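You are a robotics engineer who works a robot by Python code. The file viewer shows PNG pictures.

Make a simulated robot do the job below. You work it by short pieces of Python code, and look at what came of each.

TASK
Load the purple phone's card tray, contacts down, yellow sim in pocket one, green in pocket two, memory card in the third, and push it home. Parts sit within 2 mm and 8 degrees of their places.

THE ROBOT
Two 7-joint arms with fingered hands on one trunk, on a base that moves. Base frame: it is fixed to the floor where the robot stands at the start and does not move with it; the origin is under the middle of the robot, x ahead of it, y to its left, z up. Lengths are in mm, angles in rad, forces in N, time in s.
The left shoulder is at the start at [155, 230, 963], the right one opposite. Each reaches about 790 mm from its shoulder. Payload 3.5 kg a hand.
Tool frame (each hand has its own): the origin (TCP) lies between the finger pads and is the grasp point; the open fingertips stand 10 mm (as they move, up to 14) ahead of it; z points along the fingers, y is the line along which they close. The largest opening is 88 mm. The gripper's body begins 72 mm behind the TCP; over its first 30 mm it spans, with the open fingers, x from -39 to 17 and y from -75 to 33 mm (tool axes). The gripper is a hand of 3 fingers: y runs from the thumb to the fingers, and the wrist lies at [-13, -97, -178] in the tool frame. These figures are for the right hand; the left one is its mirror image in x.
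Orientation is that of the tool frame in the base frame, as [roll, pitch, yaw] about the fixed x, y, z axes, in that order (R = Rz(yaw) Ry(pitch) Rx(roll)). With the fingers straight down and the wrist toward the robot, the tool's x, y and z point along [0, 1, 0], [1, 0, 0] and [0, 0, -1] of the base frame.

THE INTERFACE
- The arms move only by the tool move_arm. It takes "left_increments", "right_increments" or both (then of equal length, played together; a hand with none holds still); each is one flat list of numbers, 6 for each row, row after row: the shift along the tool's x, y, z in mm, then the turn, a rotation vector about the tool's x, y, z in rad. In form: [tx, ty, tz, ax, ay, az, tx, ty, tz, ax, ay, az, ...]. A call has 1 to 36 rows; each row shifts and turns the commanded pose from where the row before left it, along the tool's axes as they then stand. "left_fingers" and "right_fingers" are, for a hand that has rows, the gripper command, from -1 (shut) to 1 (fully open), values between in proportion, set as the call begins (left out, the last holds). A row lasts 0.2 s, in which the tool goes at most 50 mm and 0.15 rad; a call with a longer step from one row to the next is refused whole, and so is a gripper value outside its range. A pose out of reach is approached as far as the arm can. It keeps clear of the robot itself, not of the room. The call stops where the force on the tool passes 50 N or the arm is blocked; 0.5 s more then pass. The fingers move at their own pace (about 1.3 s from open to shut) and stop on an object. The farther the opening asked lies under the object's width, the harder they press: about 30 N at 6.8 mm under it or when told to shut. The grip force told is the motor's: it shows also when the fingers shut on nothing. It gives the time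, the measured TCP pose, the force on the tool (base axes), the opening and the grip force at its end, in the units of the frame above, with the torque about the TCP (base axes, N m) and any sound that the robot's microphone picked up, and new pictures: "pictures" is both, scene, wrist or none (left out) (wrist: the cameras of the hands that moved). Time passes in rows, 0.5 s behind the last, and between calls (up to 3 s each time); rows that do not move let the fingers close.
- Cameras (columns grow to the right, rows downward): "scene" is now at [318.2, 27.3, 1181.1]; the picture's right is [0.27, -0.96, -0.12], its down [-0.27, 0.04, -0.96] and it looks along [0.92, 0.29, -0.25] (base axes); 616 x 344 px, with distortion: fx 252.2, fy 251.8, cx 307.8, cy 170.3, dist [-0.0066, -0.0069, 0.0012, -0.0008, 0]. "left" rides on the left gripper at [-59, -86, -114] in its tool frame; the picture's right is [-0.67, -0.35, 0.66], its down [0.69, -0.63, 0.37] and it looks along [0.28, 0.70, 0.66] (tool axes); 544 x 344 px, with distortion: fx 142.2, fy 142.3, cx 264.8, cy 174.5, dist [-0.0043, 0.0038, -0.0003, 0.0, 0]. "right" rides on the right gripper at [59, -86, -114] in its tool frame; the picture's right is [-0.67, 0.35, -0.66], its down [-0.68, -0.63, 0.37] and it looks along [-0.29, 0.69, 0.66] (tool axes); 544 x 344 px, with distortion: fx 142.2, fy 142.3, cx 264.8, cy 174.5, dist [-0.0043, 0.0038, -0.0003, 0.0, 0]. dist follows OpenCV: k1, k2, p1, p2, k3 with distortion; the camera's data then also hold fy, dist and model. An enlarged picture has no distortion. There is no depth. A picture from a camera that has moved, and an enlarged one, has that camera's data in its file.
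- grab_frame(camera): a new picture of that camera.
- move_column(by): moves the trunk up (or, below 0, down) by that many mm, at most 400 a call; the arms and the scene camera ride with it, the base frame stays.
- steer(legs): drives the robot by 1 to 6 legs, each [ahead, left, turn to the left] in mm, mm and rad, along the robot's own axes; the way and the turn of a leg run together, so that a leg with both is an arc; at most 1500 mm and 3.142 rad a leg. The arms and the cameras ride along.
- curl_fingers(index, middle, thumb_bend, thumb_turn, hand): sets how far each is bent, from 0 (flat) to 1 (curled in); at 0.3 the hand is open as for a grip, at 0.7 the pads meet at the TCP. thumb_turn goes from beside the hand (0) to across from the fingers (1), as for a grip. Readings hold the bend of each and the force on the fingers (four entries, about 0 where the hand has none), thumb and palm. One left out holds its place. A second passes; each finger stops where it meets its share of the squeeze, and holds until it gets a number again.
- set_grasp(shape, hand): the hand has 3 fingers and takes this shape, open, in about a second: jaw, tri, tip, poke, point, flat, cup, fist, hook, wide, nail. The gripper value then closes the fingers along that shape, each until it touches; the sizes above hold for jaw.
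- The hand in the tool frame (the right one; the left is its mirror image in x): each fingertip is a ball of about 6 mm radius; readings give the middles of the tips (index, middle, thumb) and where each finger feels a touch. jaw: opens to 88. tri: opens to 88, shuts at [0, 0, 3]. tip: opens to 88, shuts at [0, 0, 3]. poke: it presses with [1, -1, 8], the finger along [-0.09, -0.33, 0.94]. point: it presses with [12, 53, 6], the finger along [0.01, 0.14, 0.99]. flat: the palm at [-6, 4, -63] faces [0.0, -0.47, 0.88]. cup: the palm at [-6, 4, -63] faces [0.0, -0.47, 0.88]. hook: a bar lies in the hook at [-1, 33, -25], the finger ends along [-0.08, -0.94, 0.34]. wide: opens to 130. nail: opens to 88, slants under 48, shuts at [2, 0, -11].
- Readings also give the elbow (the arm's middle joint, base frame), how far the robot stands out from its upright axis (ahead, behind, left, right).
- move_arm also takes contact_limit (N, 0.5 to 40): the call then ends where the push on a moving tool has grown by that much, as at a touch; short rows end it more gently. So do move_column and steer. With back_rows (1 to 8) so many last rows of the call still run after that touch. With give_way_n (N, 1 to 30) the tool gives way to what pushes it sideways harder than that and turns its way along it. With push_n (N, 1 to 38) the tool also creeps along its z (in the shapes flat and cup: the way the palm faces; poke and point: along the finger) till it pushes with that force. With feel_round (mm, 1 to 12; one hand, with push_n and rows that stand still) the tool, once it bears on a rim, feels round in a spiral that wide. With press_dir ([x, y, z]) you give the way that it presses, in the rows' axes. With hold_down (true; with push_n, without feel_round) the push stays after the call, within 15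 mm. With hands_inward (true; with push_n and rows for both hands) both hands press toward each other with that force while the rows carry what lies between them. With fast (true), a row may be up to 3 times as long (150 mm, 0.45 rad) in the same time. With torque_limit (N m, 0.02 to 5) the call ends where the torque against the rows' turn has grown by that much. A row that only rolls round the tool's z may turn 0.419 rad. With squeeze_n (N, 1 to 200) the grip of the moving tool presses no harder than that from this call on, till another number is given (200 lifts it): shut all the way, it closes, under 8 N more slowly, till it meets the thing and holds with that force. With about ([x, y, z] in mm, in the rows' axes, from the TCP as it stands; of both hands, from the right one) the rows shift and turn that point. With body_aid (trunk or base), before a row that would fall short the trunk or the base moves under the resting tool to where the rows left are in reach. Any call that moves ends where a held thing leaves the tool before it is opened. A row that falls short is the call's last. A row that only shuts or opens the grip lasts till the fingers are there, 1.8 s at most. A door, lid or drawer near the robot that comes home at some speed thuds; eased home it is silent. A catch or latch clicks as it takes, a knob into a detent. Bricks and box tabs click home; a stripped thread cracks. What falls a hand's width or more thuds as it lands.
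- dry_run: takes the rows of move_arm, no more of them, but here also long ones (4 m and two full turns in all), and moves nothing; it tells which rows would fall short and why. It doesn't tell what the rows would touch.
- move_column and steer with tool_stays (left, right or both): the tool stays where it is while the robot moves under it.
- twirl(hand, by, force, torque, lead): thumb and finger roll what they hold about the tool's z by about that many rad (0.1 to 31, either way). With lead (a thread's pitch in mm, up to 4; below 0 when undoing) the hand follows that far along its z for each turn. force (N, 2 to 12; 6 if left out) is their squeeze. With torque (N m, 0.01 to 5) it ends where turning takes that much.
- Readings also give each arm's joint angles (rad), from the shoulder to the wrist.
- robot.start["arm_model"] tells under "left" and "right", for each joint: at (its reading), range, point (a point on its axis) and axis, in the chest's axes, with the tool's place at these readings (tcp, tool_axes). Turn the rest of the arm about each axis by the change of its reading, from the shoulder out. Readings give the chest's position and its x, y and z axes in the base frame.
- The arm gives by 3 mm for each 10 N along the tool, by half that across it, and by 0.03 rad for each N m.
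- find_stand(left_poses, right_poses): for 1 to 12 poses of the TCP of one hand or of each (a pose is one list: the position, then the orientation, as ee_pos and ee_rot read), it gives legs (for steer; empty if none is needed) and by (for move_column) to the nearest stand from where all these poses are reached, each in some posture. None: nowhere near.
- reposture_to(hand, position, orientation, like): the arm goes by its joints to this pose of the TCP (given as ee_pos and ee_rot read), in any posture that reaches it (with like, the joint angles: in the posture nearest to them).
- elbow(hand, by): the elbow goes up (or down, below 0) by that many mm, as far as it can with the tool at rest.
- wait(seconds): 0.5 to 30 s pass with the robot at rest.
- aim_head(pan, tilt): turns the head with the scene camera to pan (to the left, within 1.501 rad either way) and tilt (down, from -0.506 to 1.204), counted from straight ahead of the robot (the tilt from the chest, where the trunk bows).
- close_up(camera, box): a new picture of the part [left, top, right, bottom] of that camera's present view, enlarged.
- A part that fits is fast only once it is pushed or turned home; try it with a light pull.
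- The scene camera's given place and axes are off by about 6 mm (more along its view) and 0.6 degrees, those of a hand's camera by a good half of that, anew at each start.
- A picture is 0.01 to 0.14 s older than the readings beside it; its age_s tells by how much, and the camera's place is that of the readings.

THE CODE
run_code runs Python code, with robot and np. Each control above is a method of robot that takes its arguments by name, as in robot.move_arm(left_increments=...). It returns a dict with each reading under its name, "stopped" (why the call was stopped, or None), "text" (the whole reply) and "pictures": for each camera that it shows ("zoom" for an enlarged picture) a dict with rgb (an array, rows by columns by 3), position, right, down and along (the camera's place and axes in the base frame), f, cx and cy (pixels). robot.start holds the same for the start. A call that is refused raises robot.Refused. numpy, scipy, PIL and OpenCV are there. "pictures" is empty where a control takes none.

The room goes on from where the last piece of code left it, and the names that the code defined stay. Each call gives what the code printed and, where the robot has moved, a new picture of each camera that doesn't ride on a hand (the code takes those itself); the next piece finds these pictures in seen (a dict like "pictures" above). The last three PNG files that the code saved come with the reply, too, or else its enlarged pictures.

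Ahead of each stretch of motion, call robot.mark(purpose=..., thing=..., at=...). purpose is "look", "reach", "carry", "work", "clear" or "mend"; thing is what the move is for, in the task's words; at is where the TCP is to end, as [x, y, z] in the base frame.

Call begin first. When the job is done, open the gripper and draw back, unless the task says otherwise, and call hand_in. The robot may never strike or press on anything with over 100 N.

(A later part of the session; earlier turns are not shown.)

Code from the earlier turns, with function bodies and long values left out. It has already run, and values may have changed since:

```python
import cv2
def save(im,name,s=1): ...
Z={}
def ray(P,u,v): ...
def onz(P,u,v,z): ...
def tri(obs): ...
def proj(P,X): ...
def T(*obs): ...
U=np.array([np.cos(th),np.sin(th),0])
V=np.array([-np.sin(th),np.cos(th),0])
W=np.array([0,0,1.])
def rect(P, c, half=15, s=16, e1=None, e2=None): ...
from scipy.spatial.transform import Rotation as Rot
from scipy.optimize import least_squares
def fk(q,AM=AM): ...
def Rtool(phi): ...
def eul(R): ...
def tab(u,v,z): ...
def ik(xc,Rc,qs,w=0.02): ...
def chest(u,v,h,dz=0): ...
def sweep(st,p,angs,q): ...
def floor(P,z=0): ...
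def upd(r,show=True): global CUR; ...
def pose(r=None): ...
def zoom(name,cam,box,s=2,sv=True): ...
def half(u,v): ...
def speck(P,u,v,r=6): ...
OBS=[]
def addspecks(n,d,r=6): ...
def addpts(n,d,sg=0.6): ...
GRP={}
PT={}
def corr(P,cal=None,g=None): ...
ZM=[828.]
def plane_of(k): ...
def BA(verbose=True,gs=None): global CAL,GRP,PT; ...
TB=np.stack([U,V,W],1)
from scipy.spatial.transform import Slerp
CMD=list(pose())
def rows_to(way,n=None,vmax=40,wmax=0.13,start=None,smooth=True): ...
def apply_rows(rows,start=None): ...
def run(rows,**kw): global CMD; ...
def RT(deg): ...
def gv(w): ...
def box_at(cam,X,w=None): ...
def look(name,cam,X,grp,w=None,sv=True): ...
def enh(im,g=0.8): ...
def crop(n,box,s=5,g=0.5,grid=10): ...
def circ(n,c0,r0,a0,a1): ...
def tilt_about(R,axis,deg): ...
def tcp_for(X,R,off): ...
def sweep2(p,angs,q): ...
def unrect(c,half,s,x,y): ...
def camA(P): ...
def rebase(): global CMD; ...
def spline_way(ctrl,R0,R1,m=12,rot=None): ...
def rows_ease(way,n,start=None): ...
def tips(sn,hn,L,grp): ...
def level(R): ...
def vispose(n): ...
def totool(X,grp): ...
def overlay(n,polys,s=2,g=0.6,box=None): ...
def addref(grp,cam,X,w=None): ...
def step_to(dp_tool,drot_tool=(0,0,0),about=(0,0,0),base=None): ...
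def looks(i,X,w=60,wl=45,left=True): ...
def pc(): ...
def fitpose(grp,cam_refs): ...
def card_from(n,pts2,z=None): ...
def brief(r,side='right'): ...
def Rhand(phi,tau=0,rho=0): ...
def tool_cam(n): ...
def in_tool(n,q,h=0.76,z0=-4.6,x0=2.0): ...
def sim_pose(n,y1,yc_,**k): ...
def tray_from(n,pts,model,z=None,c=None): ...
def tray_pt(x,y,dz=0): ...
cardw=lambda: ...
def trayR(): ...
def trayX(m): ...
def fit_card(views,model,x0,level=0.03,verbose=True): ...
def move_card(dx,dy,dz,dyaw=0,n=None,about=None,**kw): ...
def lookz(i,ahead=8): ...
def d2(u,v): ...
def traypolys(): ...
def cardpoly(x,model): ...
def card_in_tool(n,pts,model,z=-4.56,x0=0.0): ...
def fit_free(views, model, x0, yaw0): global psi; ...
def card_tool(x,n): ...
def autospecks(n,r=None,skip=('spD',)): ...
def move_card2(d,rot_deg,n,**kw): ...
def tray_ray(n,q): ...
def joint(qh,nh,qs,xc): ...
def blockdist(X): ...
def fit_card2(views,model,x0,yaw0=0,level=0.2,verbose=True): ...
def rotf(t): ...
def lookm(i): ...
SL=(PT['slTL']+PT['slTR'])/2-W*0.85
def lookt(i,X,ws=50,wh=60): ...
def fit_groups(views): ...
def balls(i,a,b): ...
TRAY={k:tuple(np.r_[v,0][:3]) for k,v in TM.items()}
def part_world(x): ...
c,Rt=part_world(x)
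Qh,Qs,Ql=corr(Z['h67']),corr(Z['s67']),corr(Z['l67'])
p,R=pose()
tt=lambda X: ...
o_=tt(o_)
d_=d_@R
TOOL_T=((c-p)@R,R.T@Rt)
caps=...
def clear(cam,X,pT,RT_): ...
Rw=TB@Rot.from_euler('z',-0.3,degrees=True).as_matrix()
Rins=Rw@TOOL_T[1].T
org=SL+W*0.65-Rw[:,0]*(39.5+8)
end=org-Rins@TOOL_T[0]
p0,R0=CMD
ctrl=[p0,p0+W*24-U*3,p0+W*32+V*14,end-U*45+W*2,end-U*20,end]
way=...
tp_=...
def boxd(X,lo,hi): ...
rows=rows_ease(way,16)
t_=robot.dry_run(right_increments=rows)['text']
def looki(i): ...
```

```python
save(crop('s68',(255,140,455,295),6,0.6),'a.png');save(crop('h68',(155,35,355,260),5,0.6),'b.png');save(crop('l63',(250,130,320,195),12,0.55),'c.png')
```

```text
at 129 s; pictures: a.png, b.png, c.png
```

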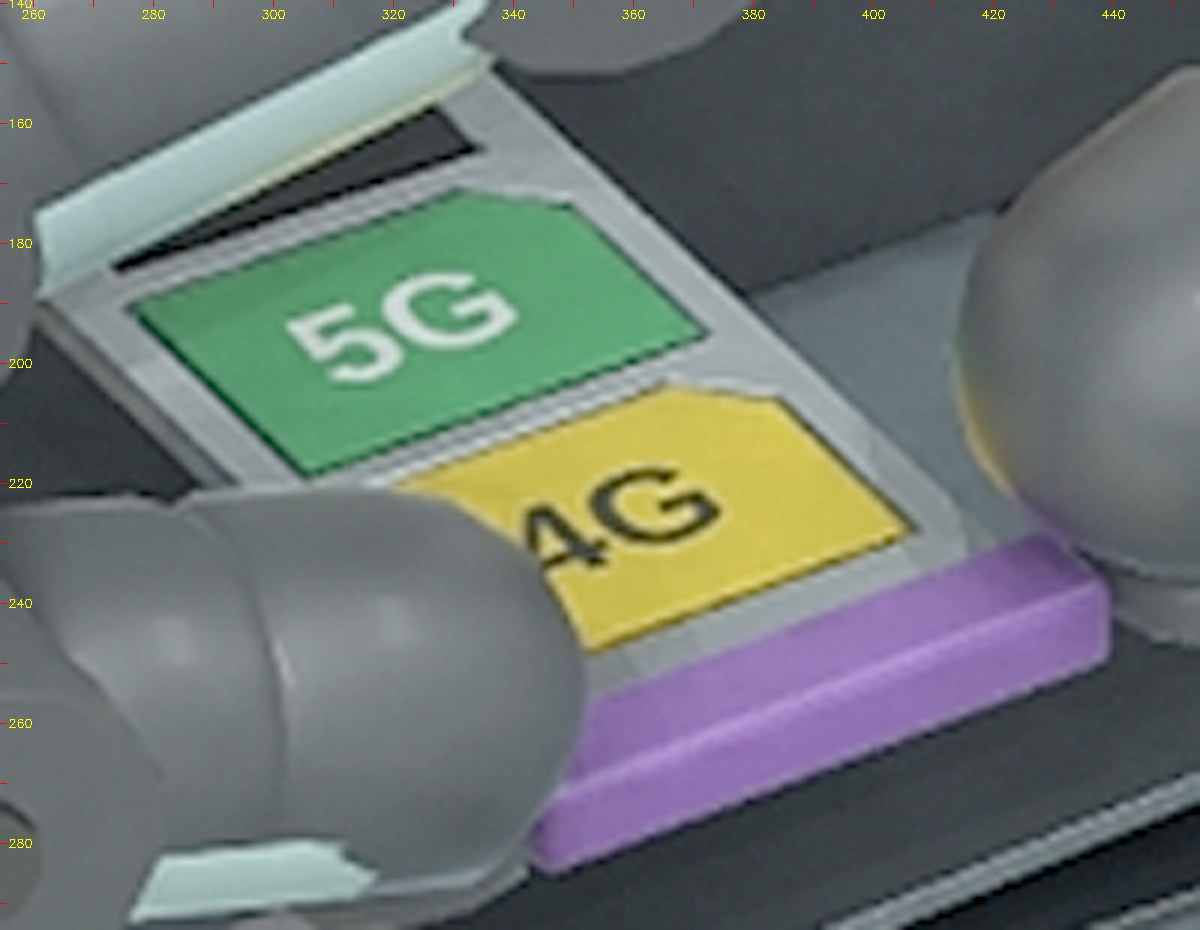

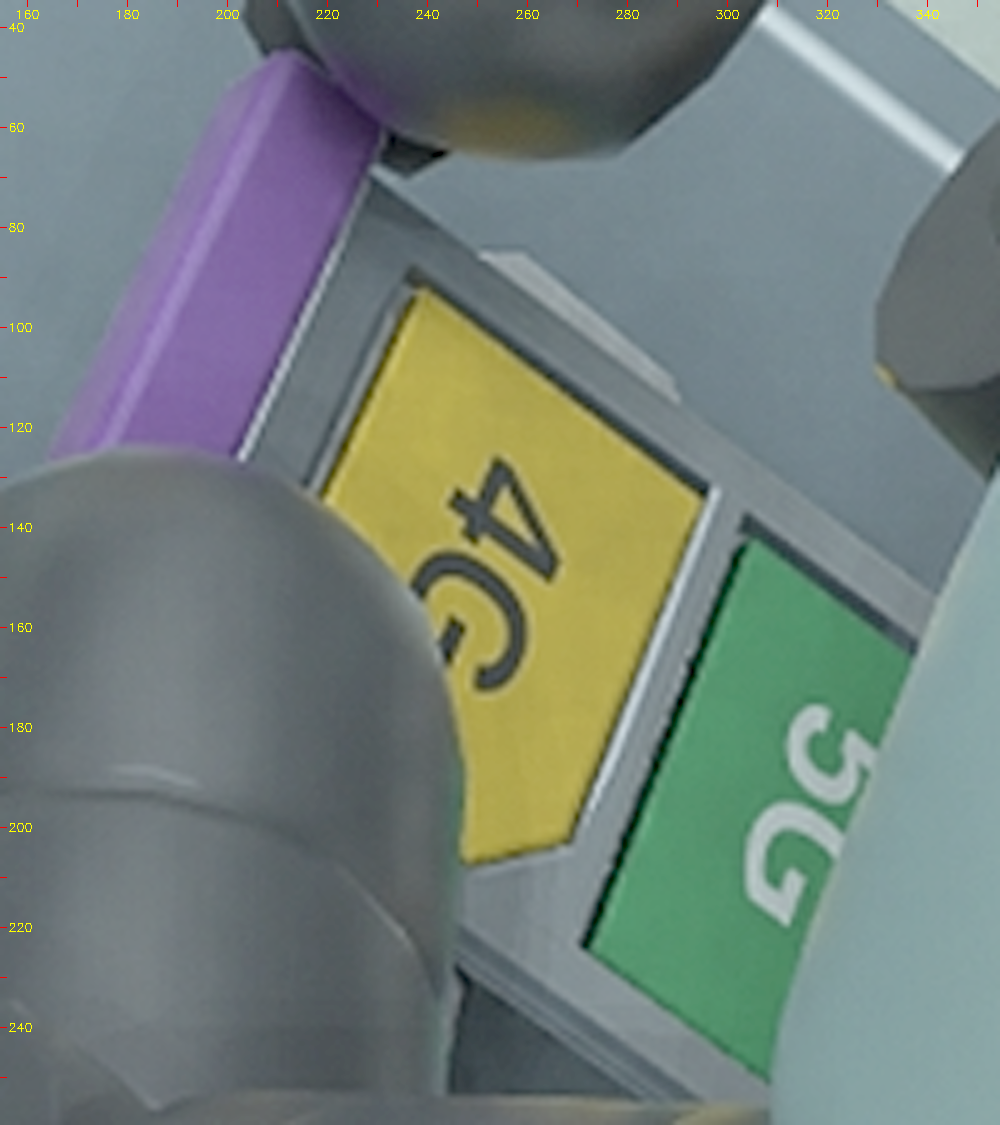

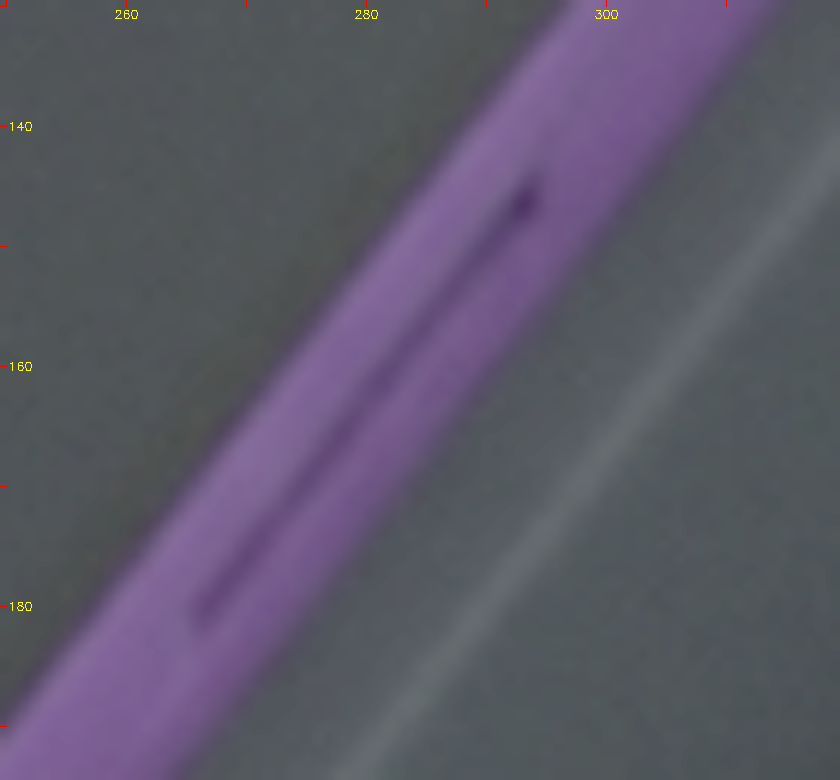

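```python
for k in ('spA','spB','spC','spE'): addref('S68','scene',PT[k],w=50)
for k in ('spB','spC','spF','spA'): addref('L68','left',PT[k],w=50)
autospecks('h68')
for k in ('spB','spC','spE'): addref('R68','right',PT[k],w=60)
def slot_model(s):
    c=s[:3];w,h=s[3],s[4];Y=Rw[:,1]
    return {'TL':c+Y*w/2+W*h/2,'BL':c+Y*w/2-W*h/2,'TR':c-Y*w/2+W*h/2,'BR':c-Y*w/2-W*h/2}
TRAY.update({'FLb':(39.5,7.8,-1.3),'FRb':(39.5,-7.8,-1.3),'LNb':(0,7.8,-1.3),'RNb':(0,-7.8,-1.3)})
SLOT=np.r_[SL,16.0,1.8]
def fit_ins(views,verbose=True,fix_slot=False):
    """views {pic:(slot_pts,tray_pts)} in 1x pixels"""
    global SLOT,TOOL_T
    grps=sorted({Z[n]['grp'] for n in views});G_=lambda x,g:x[11+6*grps.index(g):][:6]
    ref=[o_ for o_ in OBS if Z[o_[0]]['grp'] in grps and o_[1].startswith('sp')]
    p,R=pose();c0=p+R@TOOL_T[0];R0=R@TOOL_T[1]
    def f(x,det=False):
        c=x[:3];Rt=Rot.from_rotvec(x[3:6]).as_matrix()@R0;S=slot_model(x[6:11]);res=[];dd={}
        for n,(sp_,tp_) in views.items():
            Q=corr(Z[n],None,G_(x,Z[n]['grp']));sg=0.7 if Z[n]['cam']=='left' else 0.5
            for k,q in sp_.items(): e=proj(Q,S[k])-q;res+=list(e/sg);dd[n,k]=e.round(1).tolist()
            X=lambda kk:proj(Q,c+Rt@np.array(TRAY[kk],float))
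            for k,q in tp_.items():
                if isinstance(k,tuple):
                    a,b=X(k[0]),X(k[1]);t=(b-a)/np.linalg.norm(b-a);w=np.array(q)-a;e=np.array([t[0]*w[1]-t[1]*w[0]])
                else: e=X(k)-q
                res+=list(e/(sg+0.3));dd[n,'t',k]=e.round(1).tolist()
        if det: return dd
        for o_ in ref: res+=list((proj(corr(Z[o_[0]],None,G_(x,Z[o_[0]]['grp'])),PT[o_[1]])-o_[2:4])/1.2)
        for i in range(len(grps)): res+=list(x[11+6*i:17+6*i]/np.array([1,1,1,.002,.002,.002]))
        res+=list((x[6:11]-SLOT)/(np.array([.02,.02,.02,.01,.01]) if fix_slot else np.array([1.5,1.5,1.5,1,1])))
        return np.array(res)
    s=least_squares(f,np.r_[c0,np.zeros(3),SLOT,np.zeros(6*len(grps))]);cov=np.linalg.inv(s.jac.T@s.jac);x=s.x
    for g in grps: GRP[g]=G_(x,g).copy()
    SLOT=x[6:11].copy();c=x[:3];Rt=Rot.from_rotvec(x[3:6]).as_matrix()@R0
    def tipf(x): return (x[:3]+Rot.from_rotvec(x[3:6]).as_matrix()@R0@np.array([39.5,0,-0.65])-x[6:9])@Rw
    J=np.array([(tipf(x+1e-4*e)-tipf(x))/1e-4 for e in np.eye(len(x))]).T
    eul=Rot.from_matrix(Rw.T@Rt).as_euler('xyz',degrees=True)
    print('slot',(SLOT[:3]@TB).round(2),SLOT[3:].round(2));print('tip vs slot',tipf(x).round(2),'sd',np.sqrt(np.diag(J@cov@J.T)).round(2),'roll,pitch,yaw',eul.round(2),'sd',np.degrees(np.sqrt(np.diag(cov)[3:6])).round(2))
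    TOOL_T=((c-p)@R,R.T@Rt);print('tray in tool',TOOL_T[0].round(2),Rot.from_matrix(Rhand(90,0.4,8.65)@TOOL_T[1]@TB.T).as_euler('xyz',degrees=True).round(1))
    if verbose: print(f(x,True))
    return tipf(x),eul,c,Rt
S62={'TL':(267.3,185),'BL':(267.7,193.3),'TR':(353.7,157),'BR':(354,165.5)}
V68={'s62p':(S62,{}),
's68':({'TR':(272.7,72),'BR':(273,79.7)},{'b2FL':(274.5,190),'b2NL':(305,219.7),'b2NR':(373.5,195),'b1NR':(408,227.5),'MNR':(335.5,164.3),'MNL':(272,184.5),'cbNL':(346,285.7),'cbNR':(440,249.5),('FR','RN'):(360,171.5)}),
'h68':({}, {'cNL':(212,42.5),'b1NL':(236,87.5),'b1FL':(299,131.5),'b2NL':(303.3,137),'b2NR':(270.3,224),('FL','LN'):(320,136.5)}),
'l68':({'TL':(220,195.5),'BL':(220.5,205),'TR':(278.3,120.5),'BR':(278.7,129.5)},{'FL':(269,202.5),'FLb':(269.5,209.7),'MFL':(285,192),('FL','FR'):(320,138),('FL','LN'):(317,196.3)})}
tip,eul,c,Rt=fit_ins(V68)
def insov(n,s,box=None):
    S=slot_model(SLOT);P=lambda ks_:[c+Rt@np.array(TRAY[k],float) for k in ks_]
    return overlay(n,[([S[k] for k in ('TL','TR','BR','BL')],(255,255,0)),(P(['LN','FL','FR','RN']),(255,0,0)),(P(['FL','FLb','FRb','FR']),(255,0,0)),(P(['b2NL','b2FL','b2c','b2d','b2NR']),(0,0,255))],s,box=box)
save(insov('l68',8,(205,110,335,220)),'a.png');save(insov('s68',4,(190,40,460,300)),'b.png')
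```

```text
ref269 [('spA', 0.2, 0.6)]
ref270 []
ref271 [('spC', 0.2, 1.4), ('spE', 0.5, 1.3)]
ref272 [('spC', 0.1, 1.3), ('spE', 0.4, 1.2)]
ref273 [('spA', 0.7, -3.1)]
ref274 [('spC', 1.2, -2.3)]
ref275 [('spF', 1.1, -2.4)]
ref276 [('spA', 0.8, -2.8)]
h68 [('spA', 2.7, -4.5)]
ref277 []
ref278 [('spC', 3.8, -5.8)]
ref279 [('spE', 5.6, -8.1)]
slot [ 920.29 -123.19  853.79] [15.95  1.88]
tip vs slot [-8.57  1.44 -1.73] sd [0.17 0.2  0.19] roll,pitch,yaw [ 1.57 -0.25  0.98] sd [0.43 0.28 0.22]
tray in tool [-0.79 -0.43 -5.84] [ 1.3 -0.3  1.5]
{('s62p', 'TL'): [-0.2, -0.1], ('s62p', 'BL'): [0.4, -0.2], ('s62p', 'TR'): [-0.3, 0.4], ('s62p', 'BR'): [0.1, -0.0], ('s68', 'TR'): [-0.2, -0.3], ('s68', 'BR'): [0.2, 0.2], ('s68', 't', 'b2FL'): [-2.1, -1.0], ('s68', 't', 'b2NL'): [-0.4, -0.0], ('s68', 't', 'b2NR'): [0.5, -0.4], ('s68', 't', 'b1NR'): [1.3, -0.1], ('s68', 't', 'MNR'): [0.4, -0.7], ('s68', 't', 'MNL'): [1.3, 0.8], ('s68', 't', 'cbNL'): [0.0, 1.0], ('s68', 't', 'cbNR'): [0.8, 0.3], ('s68', 't', ('FR', 'RN')): [-1.0], ('h68', 't', 'cNL'): [-0.2, -0.4], ('h68', 't', 'b1NL'): [1.0, -0.9], ('h68', 't', 'b1FL'): [-0.4, 0.9], ('h68', 't', 'b2NL'): [0.4, -0.8], ('h68', 't', 'b2NR'): [-0.1, 0.3], ('h68', 't', ('FL', 'LN')): [0.9], ('l68', 'TL'): [0.0, 0.5], ('l68', 'BL'): [-0.3, -0.1], ('l68', 'TR'): [0.4, -0.3], ('l68', 'BR'): [-0.0, 0.1], ('l68', 't', 'FL'): [0.5, 0.3], ('l68', 't', 'FLb'): [-0.2, -0.5], ('l68', 't', 'MFL'): [-1.5, 0.6], ('l68', 't', ('FL', 'FR')): [-0.0], ('l68', 't', ('FL', 'LN')): [0.7]}
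at 129 s; pictures: a.png, b.png
```

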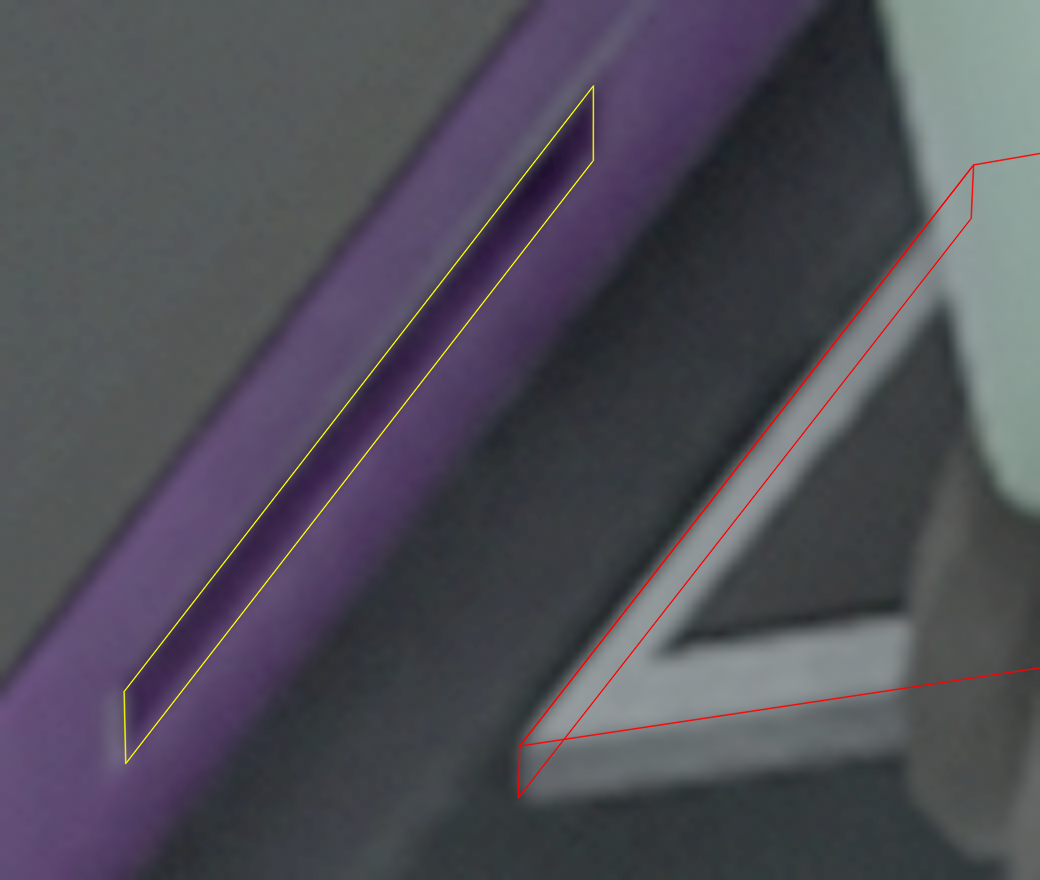

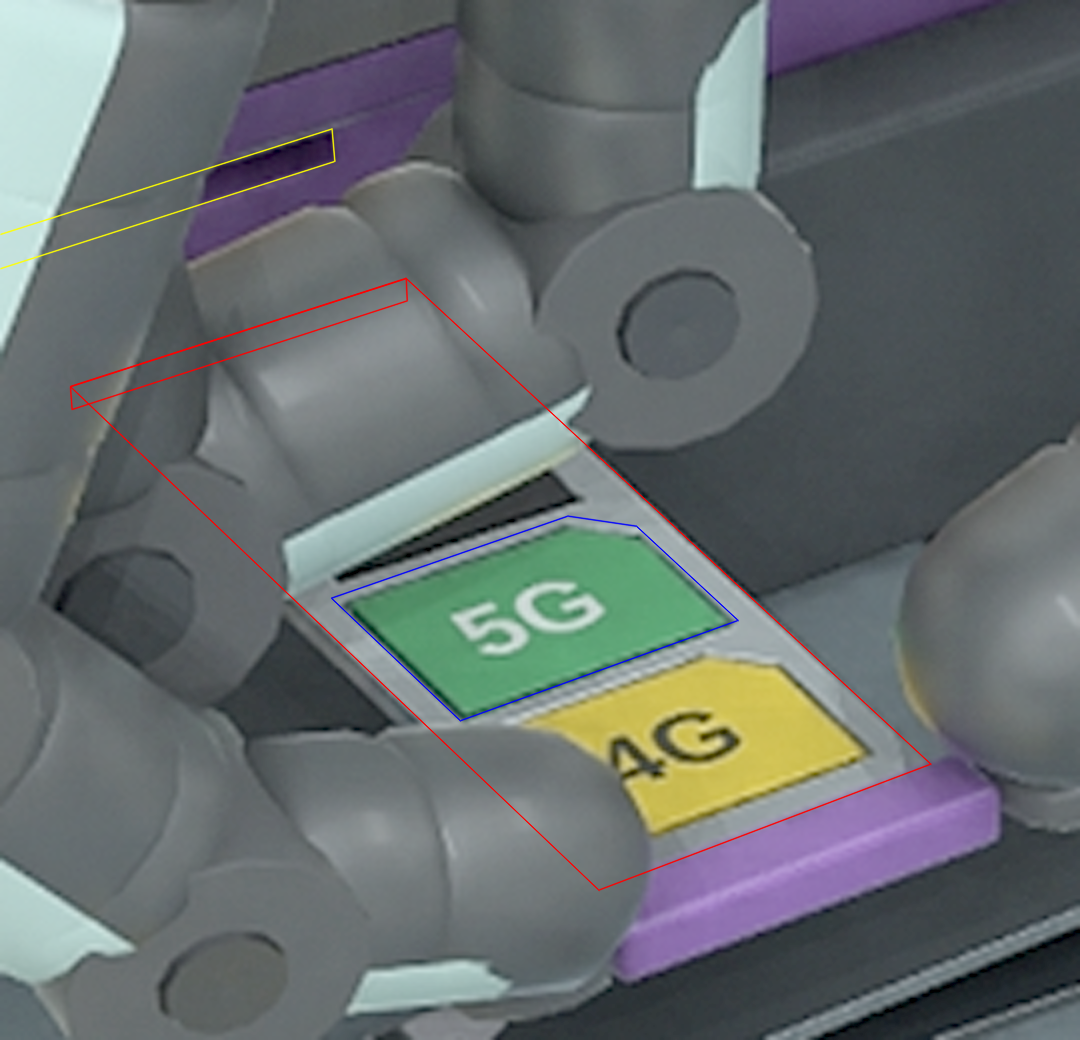

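```python
def edge_line(n,A,B,hw=1.2,N=40):
    """strongest dark-to-purple step near the 3D segment A-B (searching along z)"""
    Q=corr(Z[n]);im=Q['rgb'].astype(np.float32);sig=im[...,2]+im[...,0]-2*im[...,1];out=[]
    for t in np.linspace(0,1,N):
        X=A+(B-A)*t;zs=np.linspace(-hw,hw,61);uv=proj(Q,X+zs[:,None]*W).astype(np.float32)
        if uv.min()<2 or uv[:,0].max()>im.shape[1]-3 or uv[:,1].max()>im.shape[0]-3: continue
        s=cv2.remap(sig,uv[None,:,0],uv[None,:,1],cv2.INTER_CUBIC)[0]
        if abs(s[:8].mean()-s[-8:].mean())<10: continue
        m=(s[:8].mean()+s[-8:].mean())/2;i=np.argmin(np.abs(s-m)+100*(np.abs(zs)>hw*0.8));out.append(uv[i])
    return Q,np.array(out)
A=SLOT[:3]+Rw[:,1]*33+W*3.9;B=SLOT[:3]-Rw[:,1]*100+W*3.9
planes=[]
for n in ('s62p','s62q','l63'):
    Q,uv=edge_line(n,A,B,hw=2.5,N=80)
    P_=np.array([onz(Q,u,v,SLOT[2]+3.9) for u,v in uv])@TB;k=np.polyfit(P_[:,1],P_[:,0],1)
    res=P_[:,0]-np.polyval(k,P_[:,1]);g=np.abs(res)<2.5*res.std();k=np.polyfit(P_[g,1],P_[g,0],1)
    print(n,len(uv),'yaw',-np.degrees(np.arctan(k[0])).round(2),'u at slot',np.polyval(k,-123.2).round(2),res[g].std().round(2))
```

```text
s62p 57 yaw -0.25 u at slot 921.08 0.04
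s62q 80 yaw -0.34 u at slot 921.68 0.08
l63 56 yaw -0.38 u at slot 921.46 0.07
at 129 s; pictures: none, as the robot has not moved
```

```python
def move_tip(d,rot_deg,n,**kw):
    rebase();p,R=CMD;t=p+R@(TOOL_T[0]+TOOL_T[1]@np.array([39.5,0,-0.65]));Rr=Rot.from_rotvec(Rw@np.radians(rot_deg)).as_matrix()
    end=t+Rw@np.array(d,float)+Rr@(p-t)
    return run(rows_ease([(end,Rr@R)],n) if n>2 else rows_to([(end,Rr@R)],n=n),**kw)
robot.mark(purpose='carry',thing='card tray',at=[float(a) for a in pose()[0]+Rw@np.array([36,-0.8,1.7])])
r=move_tip([4.4,-1.44,1.73],[-1.5,0.2,-1.0],4)
def looki(i):
    look(f's{i}','scene',SLOT[:3]-Rw[:,0]*24,f'S{i}',w=70,sv=False);p,R=pose();c_=p+R@TOOL_T[0]
    look(f'h{i}','right',c_+Rw[:,0]*10,f'R{i}',w=60,sv=False);look(f'l{i}','left',SLOT[:3]-U*6,f'L{i}',w=45,sv=False)
    for k in ('spA','spC'): addref(f'S{i}','scene',PT[k],w=50);addref(f'L{i}','left',PT[k],w=50)
    autospecks(f'h{i}')
    for k in ('spC','spE'): addref(f'R{i}','right',PT[k],w=60)
    save(crop(f's{i}',(215,55,455,305),5,0.55),'a.png');save(crop(f'h{i}',(155,35,355,260),5,0.6),'b.png');save(crop(f'l{i}',(205,110,335,220),8,0.5),'c.png')
looki(69)
```

```text
rows 4 max step 2.0 0.013
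t 130.0 stopped None
ee_pos [872.4, 145.9, 849.5]; ee_rot [-3.13, -0.164, -2.87]; wrist_force [0.3, -0.1, -0.6]; width 14.7; grip_force 2.7; finger forces [2.1, 0.1, 0.0, 0.0, 2.2, 0.1]; fingertips [[2.5, 12.9, -11.2], [-7.1, -2.4, -45.2], [1.2, -12.8, -12.1]]; touch [[1.0, 9.1, -6.1], None, [-0.2, -8.7, -5.9]]; bend [0.73, 0.97, 0.5, 1.0]; joint angles [1.794, 1.112, -1.058, 1.405, -1.517, 1.852, 1.611]
meas-cmd (tab) [ 0.79 -2.02  0.73] rot mrad [ 1.4  1.9 -1.5] TCP tab [ 875.7  -124.56  849.5 ]
ref283 [('spA', 0.6, 0.4)]
ref284 [('spA', 2.4, -8.2)]
ref285 [('spC', 0.6, 1.2), ('spE', 0.8, 1.1)]
ref286 [('spC', 6.4, -10.4)]
h69 [('spA', -1.1, -2.4)]
ref287 [('spC', -1.1, -3.6)]
ref288 [('spE', -1.1, -4.3)]
at 130 s; pictures: scene, a.png, b.png, c.png
```

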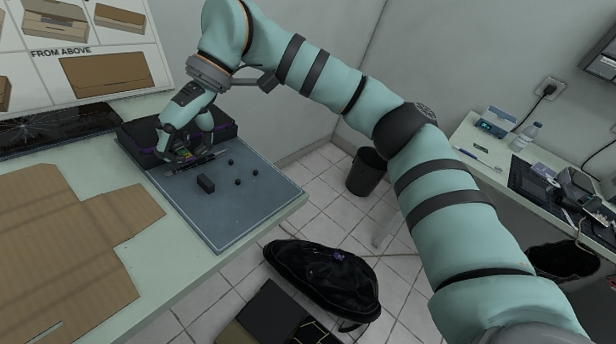

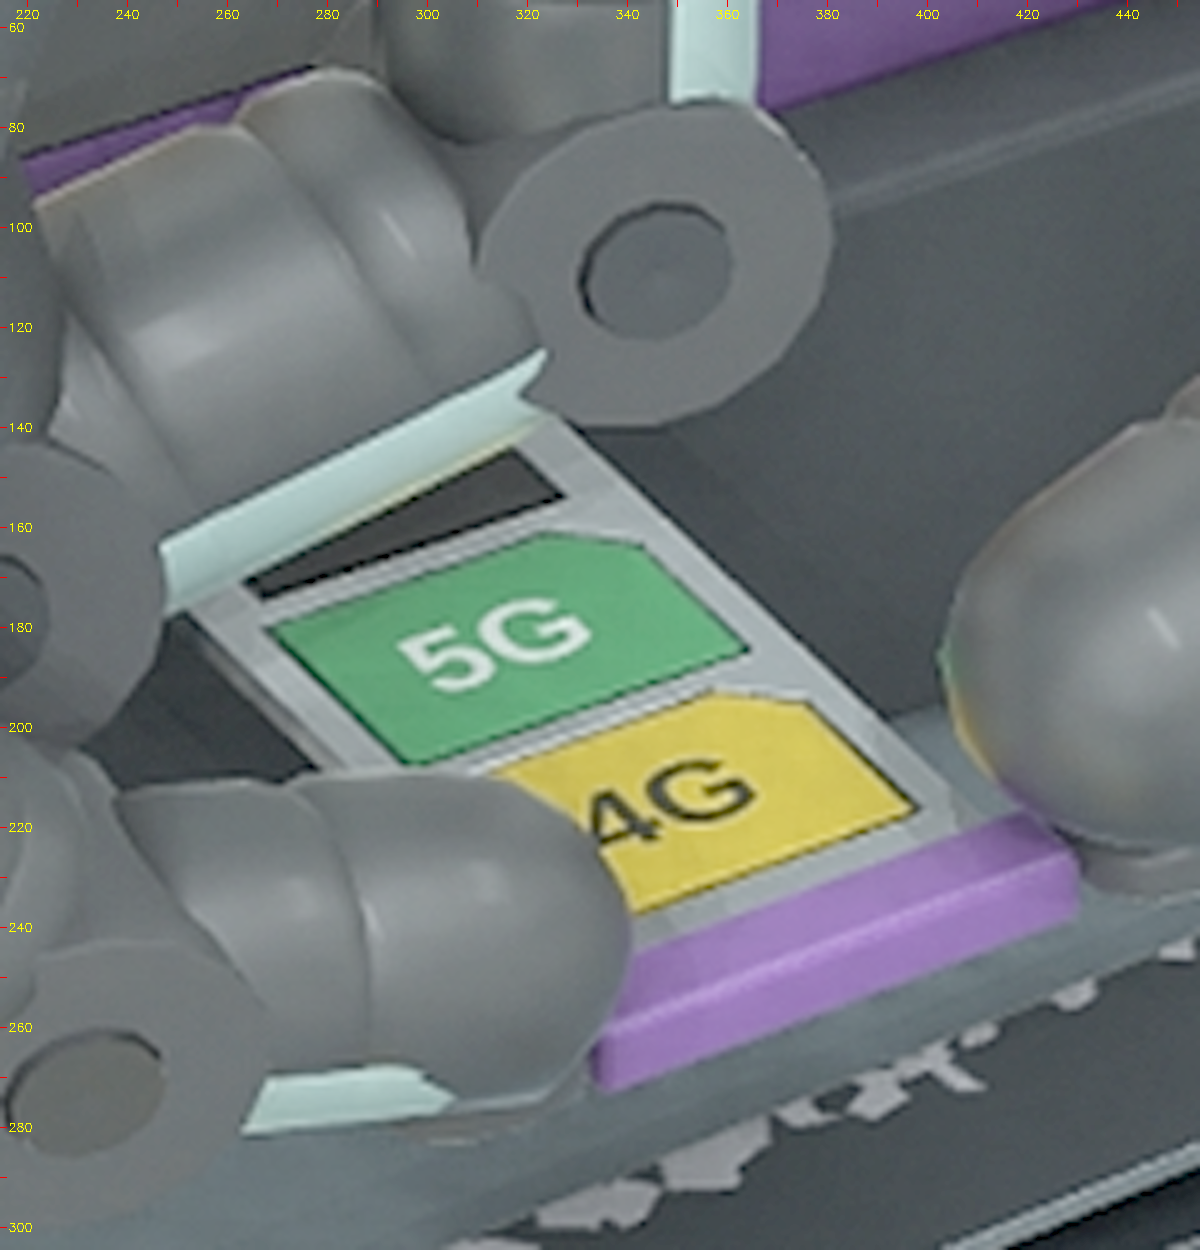

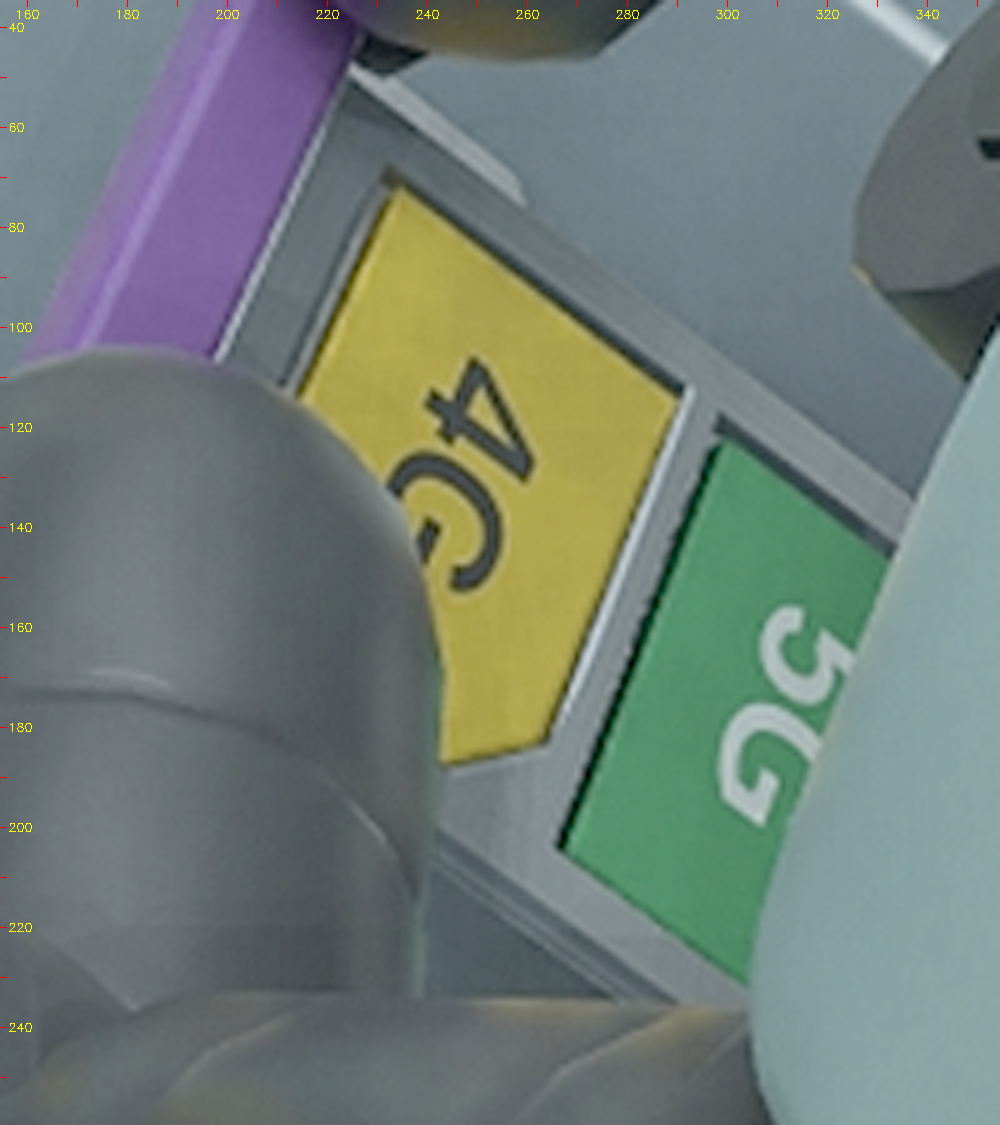

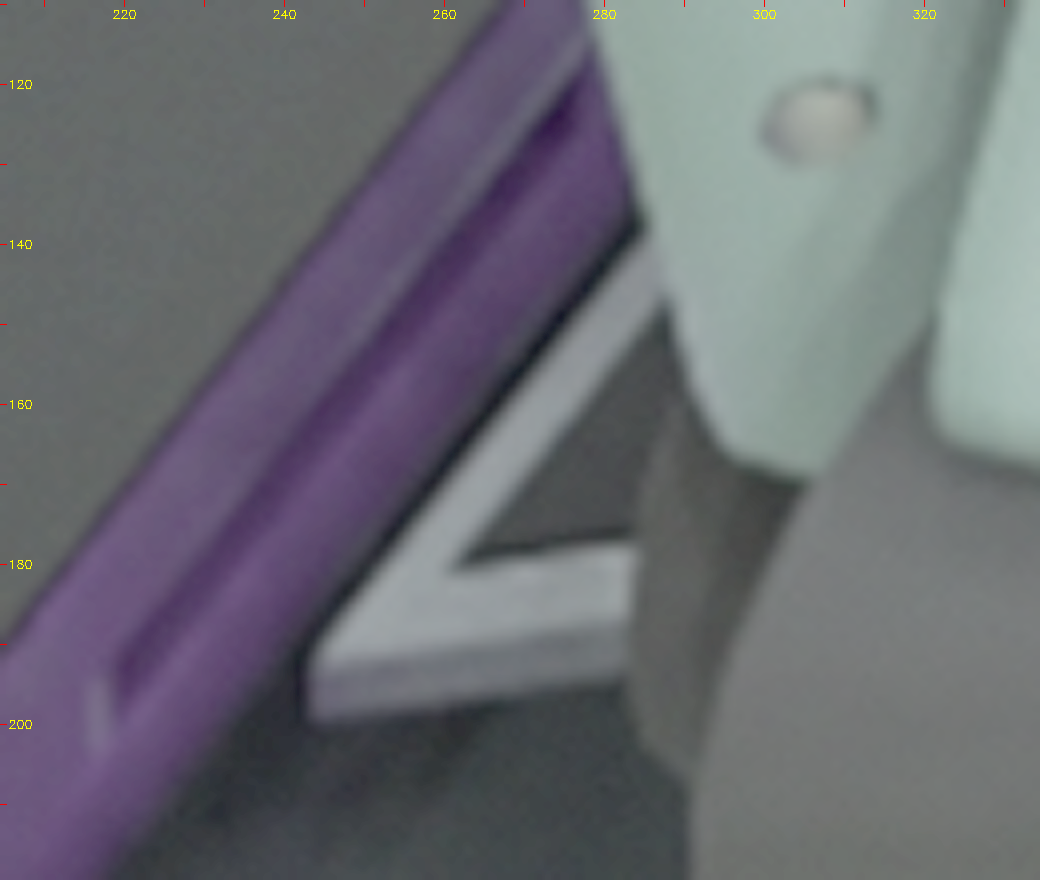

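```python
ANCH={}
for g in ('S68','L68','R68'):
    for o_ in OBS:
        if Z[o_[0]]['grp']==g and o_[1].startswith('sp'): ANCH.setdefault((Z[o_[0]]['cam'],o_[1]),[]).append(onz(corr(Z[o_[0]]),o_[2],o_[3],ZM[0]))
ANCH={k:np.mean(v,0) for k,v in ANCH.items()}
print({k:((v-PT[k[1]])@TB).round(2).tolist() for k,v in ANCH.items()})
def fit_ins2(views,verbose=True,prior=None):
    global TOOL_T,c,Rt
    grps=sorted({Z[n]['grp'] for n in views});G_=lambda x,g:x[6+6*grps.index(g):][:6]
    ref=[o_ for o_ in OBS if Z[o_[0]]['grp'] in grps and (Z[o_[0]]['cam'],o_[1]) in ANCH]
    p,R=pose();c0=p+R@TOOL_T[0];R0=R@TOOL_T[1];S=slot_model(SLOT)
    def f(x,det=False):
        c=x[:3];Rt=Rot.from_rotvec(x[3:6]).as_matrix()@R0;res=[];dd={}
        for n,(sp_,tp_) in views.items():
            Q=corr(Z[n],None,G_(x,Z[n]['grp']));sg=0.7 if Z[n]['cam']=='left' else 0.5
            for k,q in sp_.items(): e=proj(Q,S[k])-q;res+=list(e/0.4);dd[n,k]=e.round(1).tolist()
            X=lambda kk:proj(Q,c+Rt@np.array(TRAY[kk],float))
            for k,q in tp_.items():
                if isinstance(k,tuple):
                    a,b=X(k[0]),X(k[1]);t=(b-a)/np.linalg.norm(b-a);w=np.array(q)-a;e=np.array([t[0]*w[1]-t[1]*w[0]])
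                else: e=X(k)-q
                res+=list(e/(sg+0.3));dd[n,'t',k]=e.round(1).tolist()
        for o_ in ref:
            e=proj(corr(Z[o_[0]],None,G_(x,Z[o_[0]]['grp'])),ANCH[Z[o_[0]]['cam'],o_[1]])-o_[2:4];res+=list(e/(0.8 if Z[o_[0]]['cam']=='right' else 0.35));dd[o_[0],o_[1]]=e.round(1).tolist()
        if det: return dd
        for i in range(len(grps)): res+=list(x[6+6*i:12+6*i]/np.array([1,1,1,.002,.002,.002]))
        return np.array(res)
    s=least_squares(f,np.r_[c0,np.zeros(3),np.zeros(6*len(grps))]);cov=np.linalg.inv(s.jac.T@s.jac);x=s.x
    for g in grps: GRP[g]=G_(x,g).copy()
    c=x[:3];Rt=Rot.from_rotvec(x[3:6]).as_matrix()@R0
    def tipf(x): return (x[:3]+Rot.from_rotvec(x[3:6]).as_matrix()@R0@np.array([39.5,0,-0.65])-SLOT[:3])@Rw
    J=np.array([(tipf(x+1e-4*e)-tipf(x))/1e-4 for e in np.eye(len(x))]).T
    eul=Rot.from_matrix(Rw.T@Rt).as_euler('xyz',degrees=True)
    print('tip vs slot',tipf(x).round(2),'sd',np.sqrt(np.diag(J@cov@J.T)).round(2),'roll,pitch,yaw',eul.round(2),'sd',np.degrees(np.sqrt(np.diag(cov)[3:6])).round(2))
    TOOL_T=((c-p)@R,R.T@Rt);print('tray in tool',TOOL_T[0].round(2),Rot.from_matrix(Rhand(90,0.4,8.65)@TOOL_T[1]@TB.T).as_euler('xyz',degrees=True).round(1))
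    if verbose: print(f(x,True))
    return tipf(x),eul
V69={'s69':({},{'b2FL':(266.5,180.3),'b2NR':(365.3,184.7),'b1NR':(399,216.5),'MNR':(328.3,153.7),'MNL':(266.5,174.8),'cbNL':(335.5,273.3),'cbNR':(430.5,236.7),('FR','RN'):(352,161)}),
'h69':({}, {'cNL':(207.5,22.5),'b1NL':(231.5,67.5),'b1FL':(294,111.5),'b2NL':(298.3,117),'b2NR':(265.5,204.5),('FL','LN'):(315,116.5)}),
'l69':({'TL':(218,193.5),'BL':(218.5,203),'TR':(276.3,118.5)},{'FL':(242.5,192.3),'FLb':(243,199.7),'MFL':(259,181.3),('FL','FR'):(284.5,139),('FL','LN'):(283,187)})}
tip,eul=fit_ins2(V69)
save(insov('l69',8,(205,110,335,220)),'a.png')
```

```text
{('scene', 'spA'): [0.02, -0.11, -0.02], ('scene', 'spC'): [-0.05, -0.01, -0.01], ('scene', 'spE'): [-0.07, 0.01, 0.01], ('left', 'spA'): [0.16, -0.07, -0.02], ('left', 'spC'): [0.0, 0.05, -0.01], ('left', 'spF'): [-0.02, 0.0, -0.0], ('right', 'spA'): [0.1, 0.06, -0.02], ('right', 'spC'): [-0.02, 0.04, -0.01], ('right', 'spE'): [-0.01, -0.0, 0.01]}
tip vs slot [-4.28  0.49 -0.02] sd [0.08 0.13 0.13] roll,pitch,yaw [0.34 0.71 0.02] sd [0.44 0.27 0.21]
tray in tool [ 0.14  2.04 -5.48] [1.3 0.3 1.7]
{('s69', 't', 'b2FL'): [-1.8, -1.6], ('s69', 't', 'b2NR'): [0.7, -1.0], ('s69', 't', 'b1NR'): [1.1, -0.8], ('s69', 't', 'MNR'): [0.7, -0.3], ('s69', 't', 'MNL'): [-0.8, 0.2], ('s69', 't', 'cbNL'): [0.1, 1.3], ('s69', 't', 'cbNR'): [1.1, 1.2], ('s69', 't', ('FR', 'RN')): [-0.6], ('h69', 't', 'cNL'): [-0.1, -0.5], ('h69', 't', 'b1NL'): [0.9, -0.9], ('h69', 't', 'b1FL'): [-0.3, 1.1], ('h69', 't', 'b2NL'): [0.4, -0.7], ('h69', 't', 'b2NR'): [-0.3, 0.0], ('h69', 't', ('FL', 'LN')): [1.2], ('l69', 'TL'): [-0.0, 0.4], ('l69', 'BL'): [-0.3, -0.1], ('l69', 'TR'): [0.3, -0.5], ('l69', 't', 'FL'): [0.8, 0.5], ('l69', 't', 'FLb'): [0.4, -0.6], ('l69', 't', 'MFL'): [-1.6, 1.2],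 ('l69', 't', ('FL', 'FR')): [-0.5], ('l69', 't', ('FL', 'LN')): [0.4], ('ref283', 'spA'): [0.1, 0.2], ('ref284', 'spA'): [0.2, 0.0], ('ref285', 'spC'): [-0.1, -0.1], ('ref285', 'spE'): [-0.1, -0.0], ('ref286', 'spC'): [-0.1, -0.0], ('h69', 'spA'): [0.2, -0.2], ('ref287', 'spC'): [-0.1, 0.3], ('ref288', 'spE'): [0.0, -0.0]}
at 130 s; pictures: a.png
```

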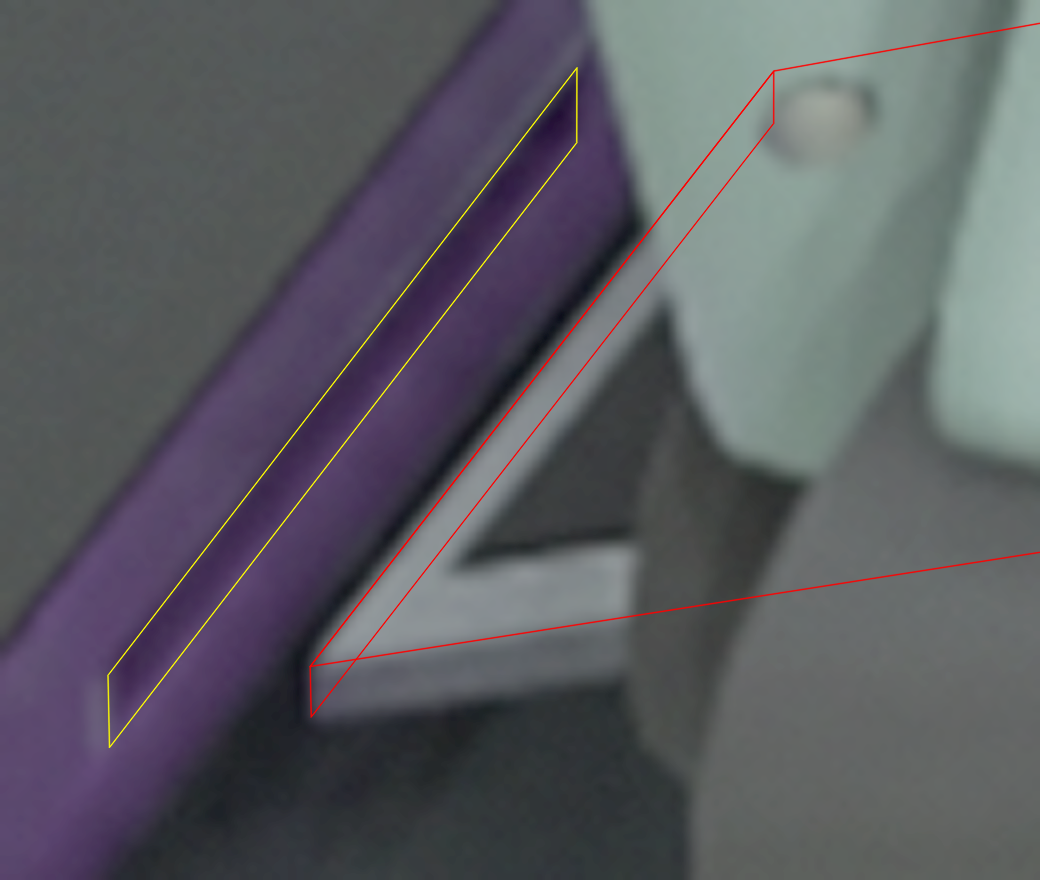

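```python
r=move_tip([3.0,-0.5,0.0],[-0.2,-0.3,0],3)
looki(70)
```

```text
rows 3 max step 1.6 0.003
t 130.8 stopped None
ee_pos [874.5, 147.9, 849.9]; ee_rot [-3.126, -0.159, -2.872]; wrist_force [0.9, 0.1, -0.4]; width 14.7; grip_force 3.2; finger forces [2.1, 0.0, 0.0, 0.0, 2.1, 0.1]; fingertips [[2.5, 12.9, -11.2], [-7.1, -2.4, -45.2], [1.2, -12.8, -12.1]]; touch [[1.4, 8.5, -5.7], None, [0.0, -9.2, -6.4]]; bend [0.73, 0.97, 0.5, 1.0]; joint angles [1.799, 1.105, -1.063, 1.393, -1.524, 1.855, 1.602]
meas-cmd (tab) [-0.41  1.8   0.6 ] rot mrad [-0.6  0.4 -1.4] TCP tab [ 878.31 -123.29  849.9 ]
ref292 [('spA', 0.5, -0.2)]
ref293 [('spA', 2.7, -8.9)]
ref294 [('spC', 0.7, 0.8), ('spE', 1.0, 0.8)]
ref295 []
h70 []
ref296 [('spC', -9.6, 2.9)]
ref297 [('spE', -13.7, 4.0)]
at 131 s; pictures: scene, a.png, b.png, c.png
```

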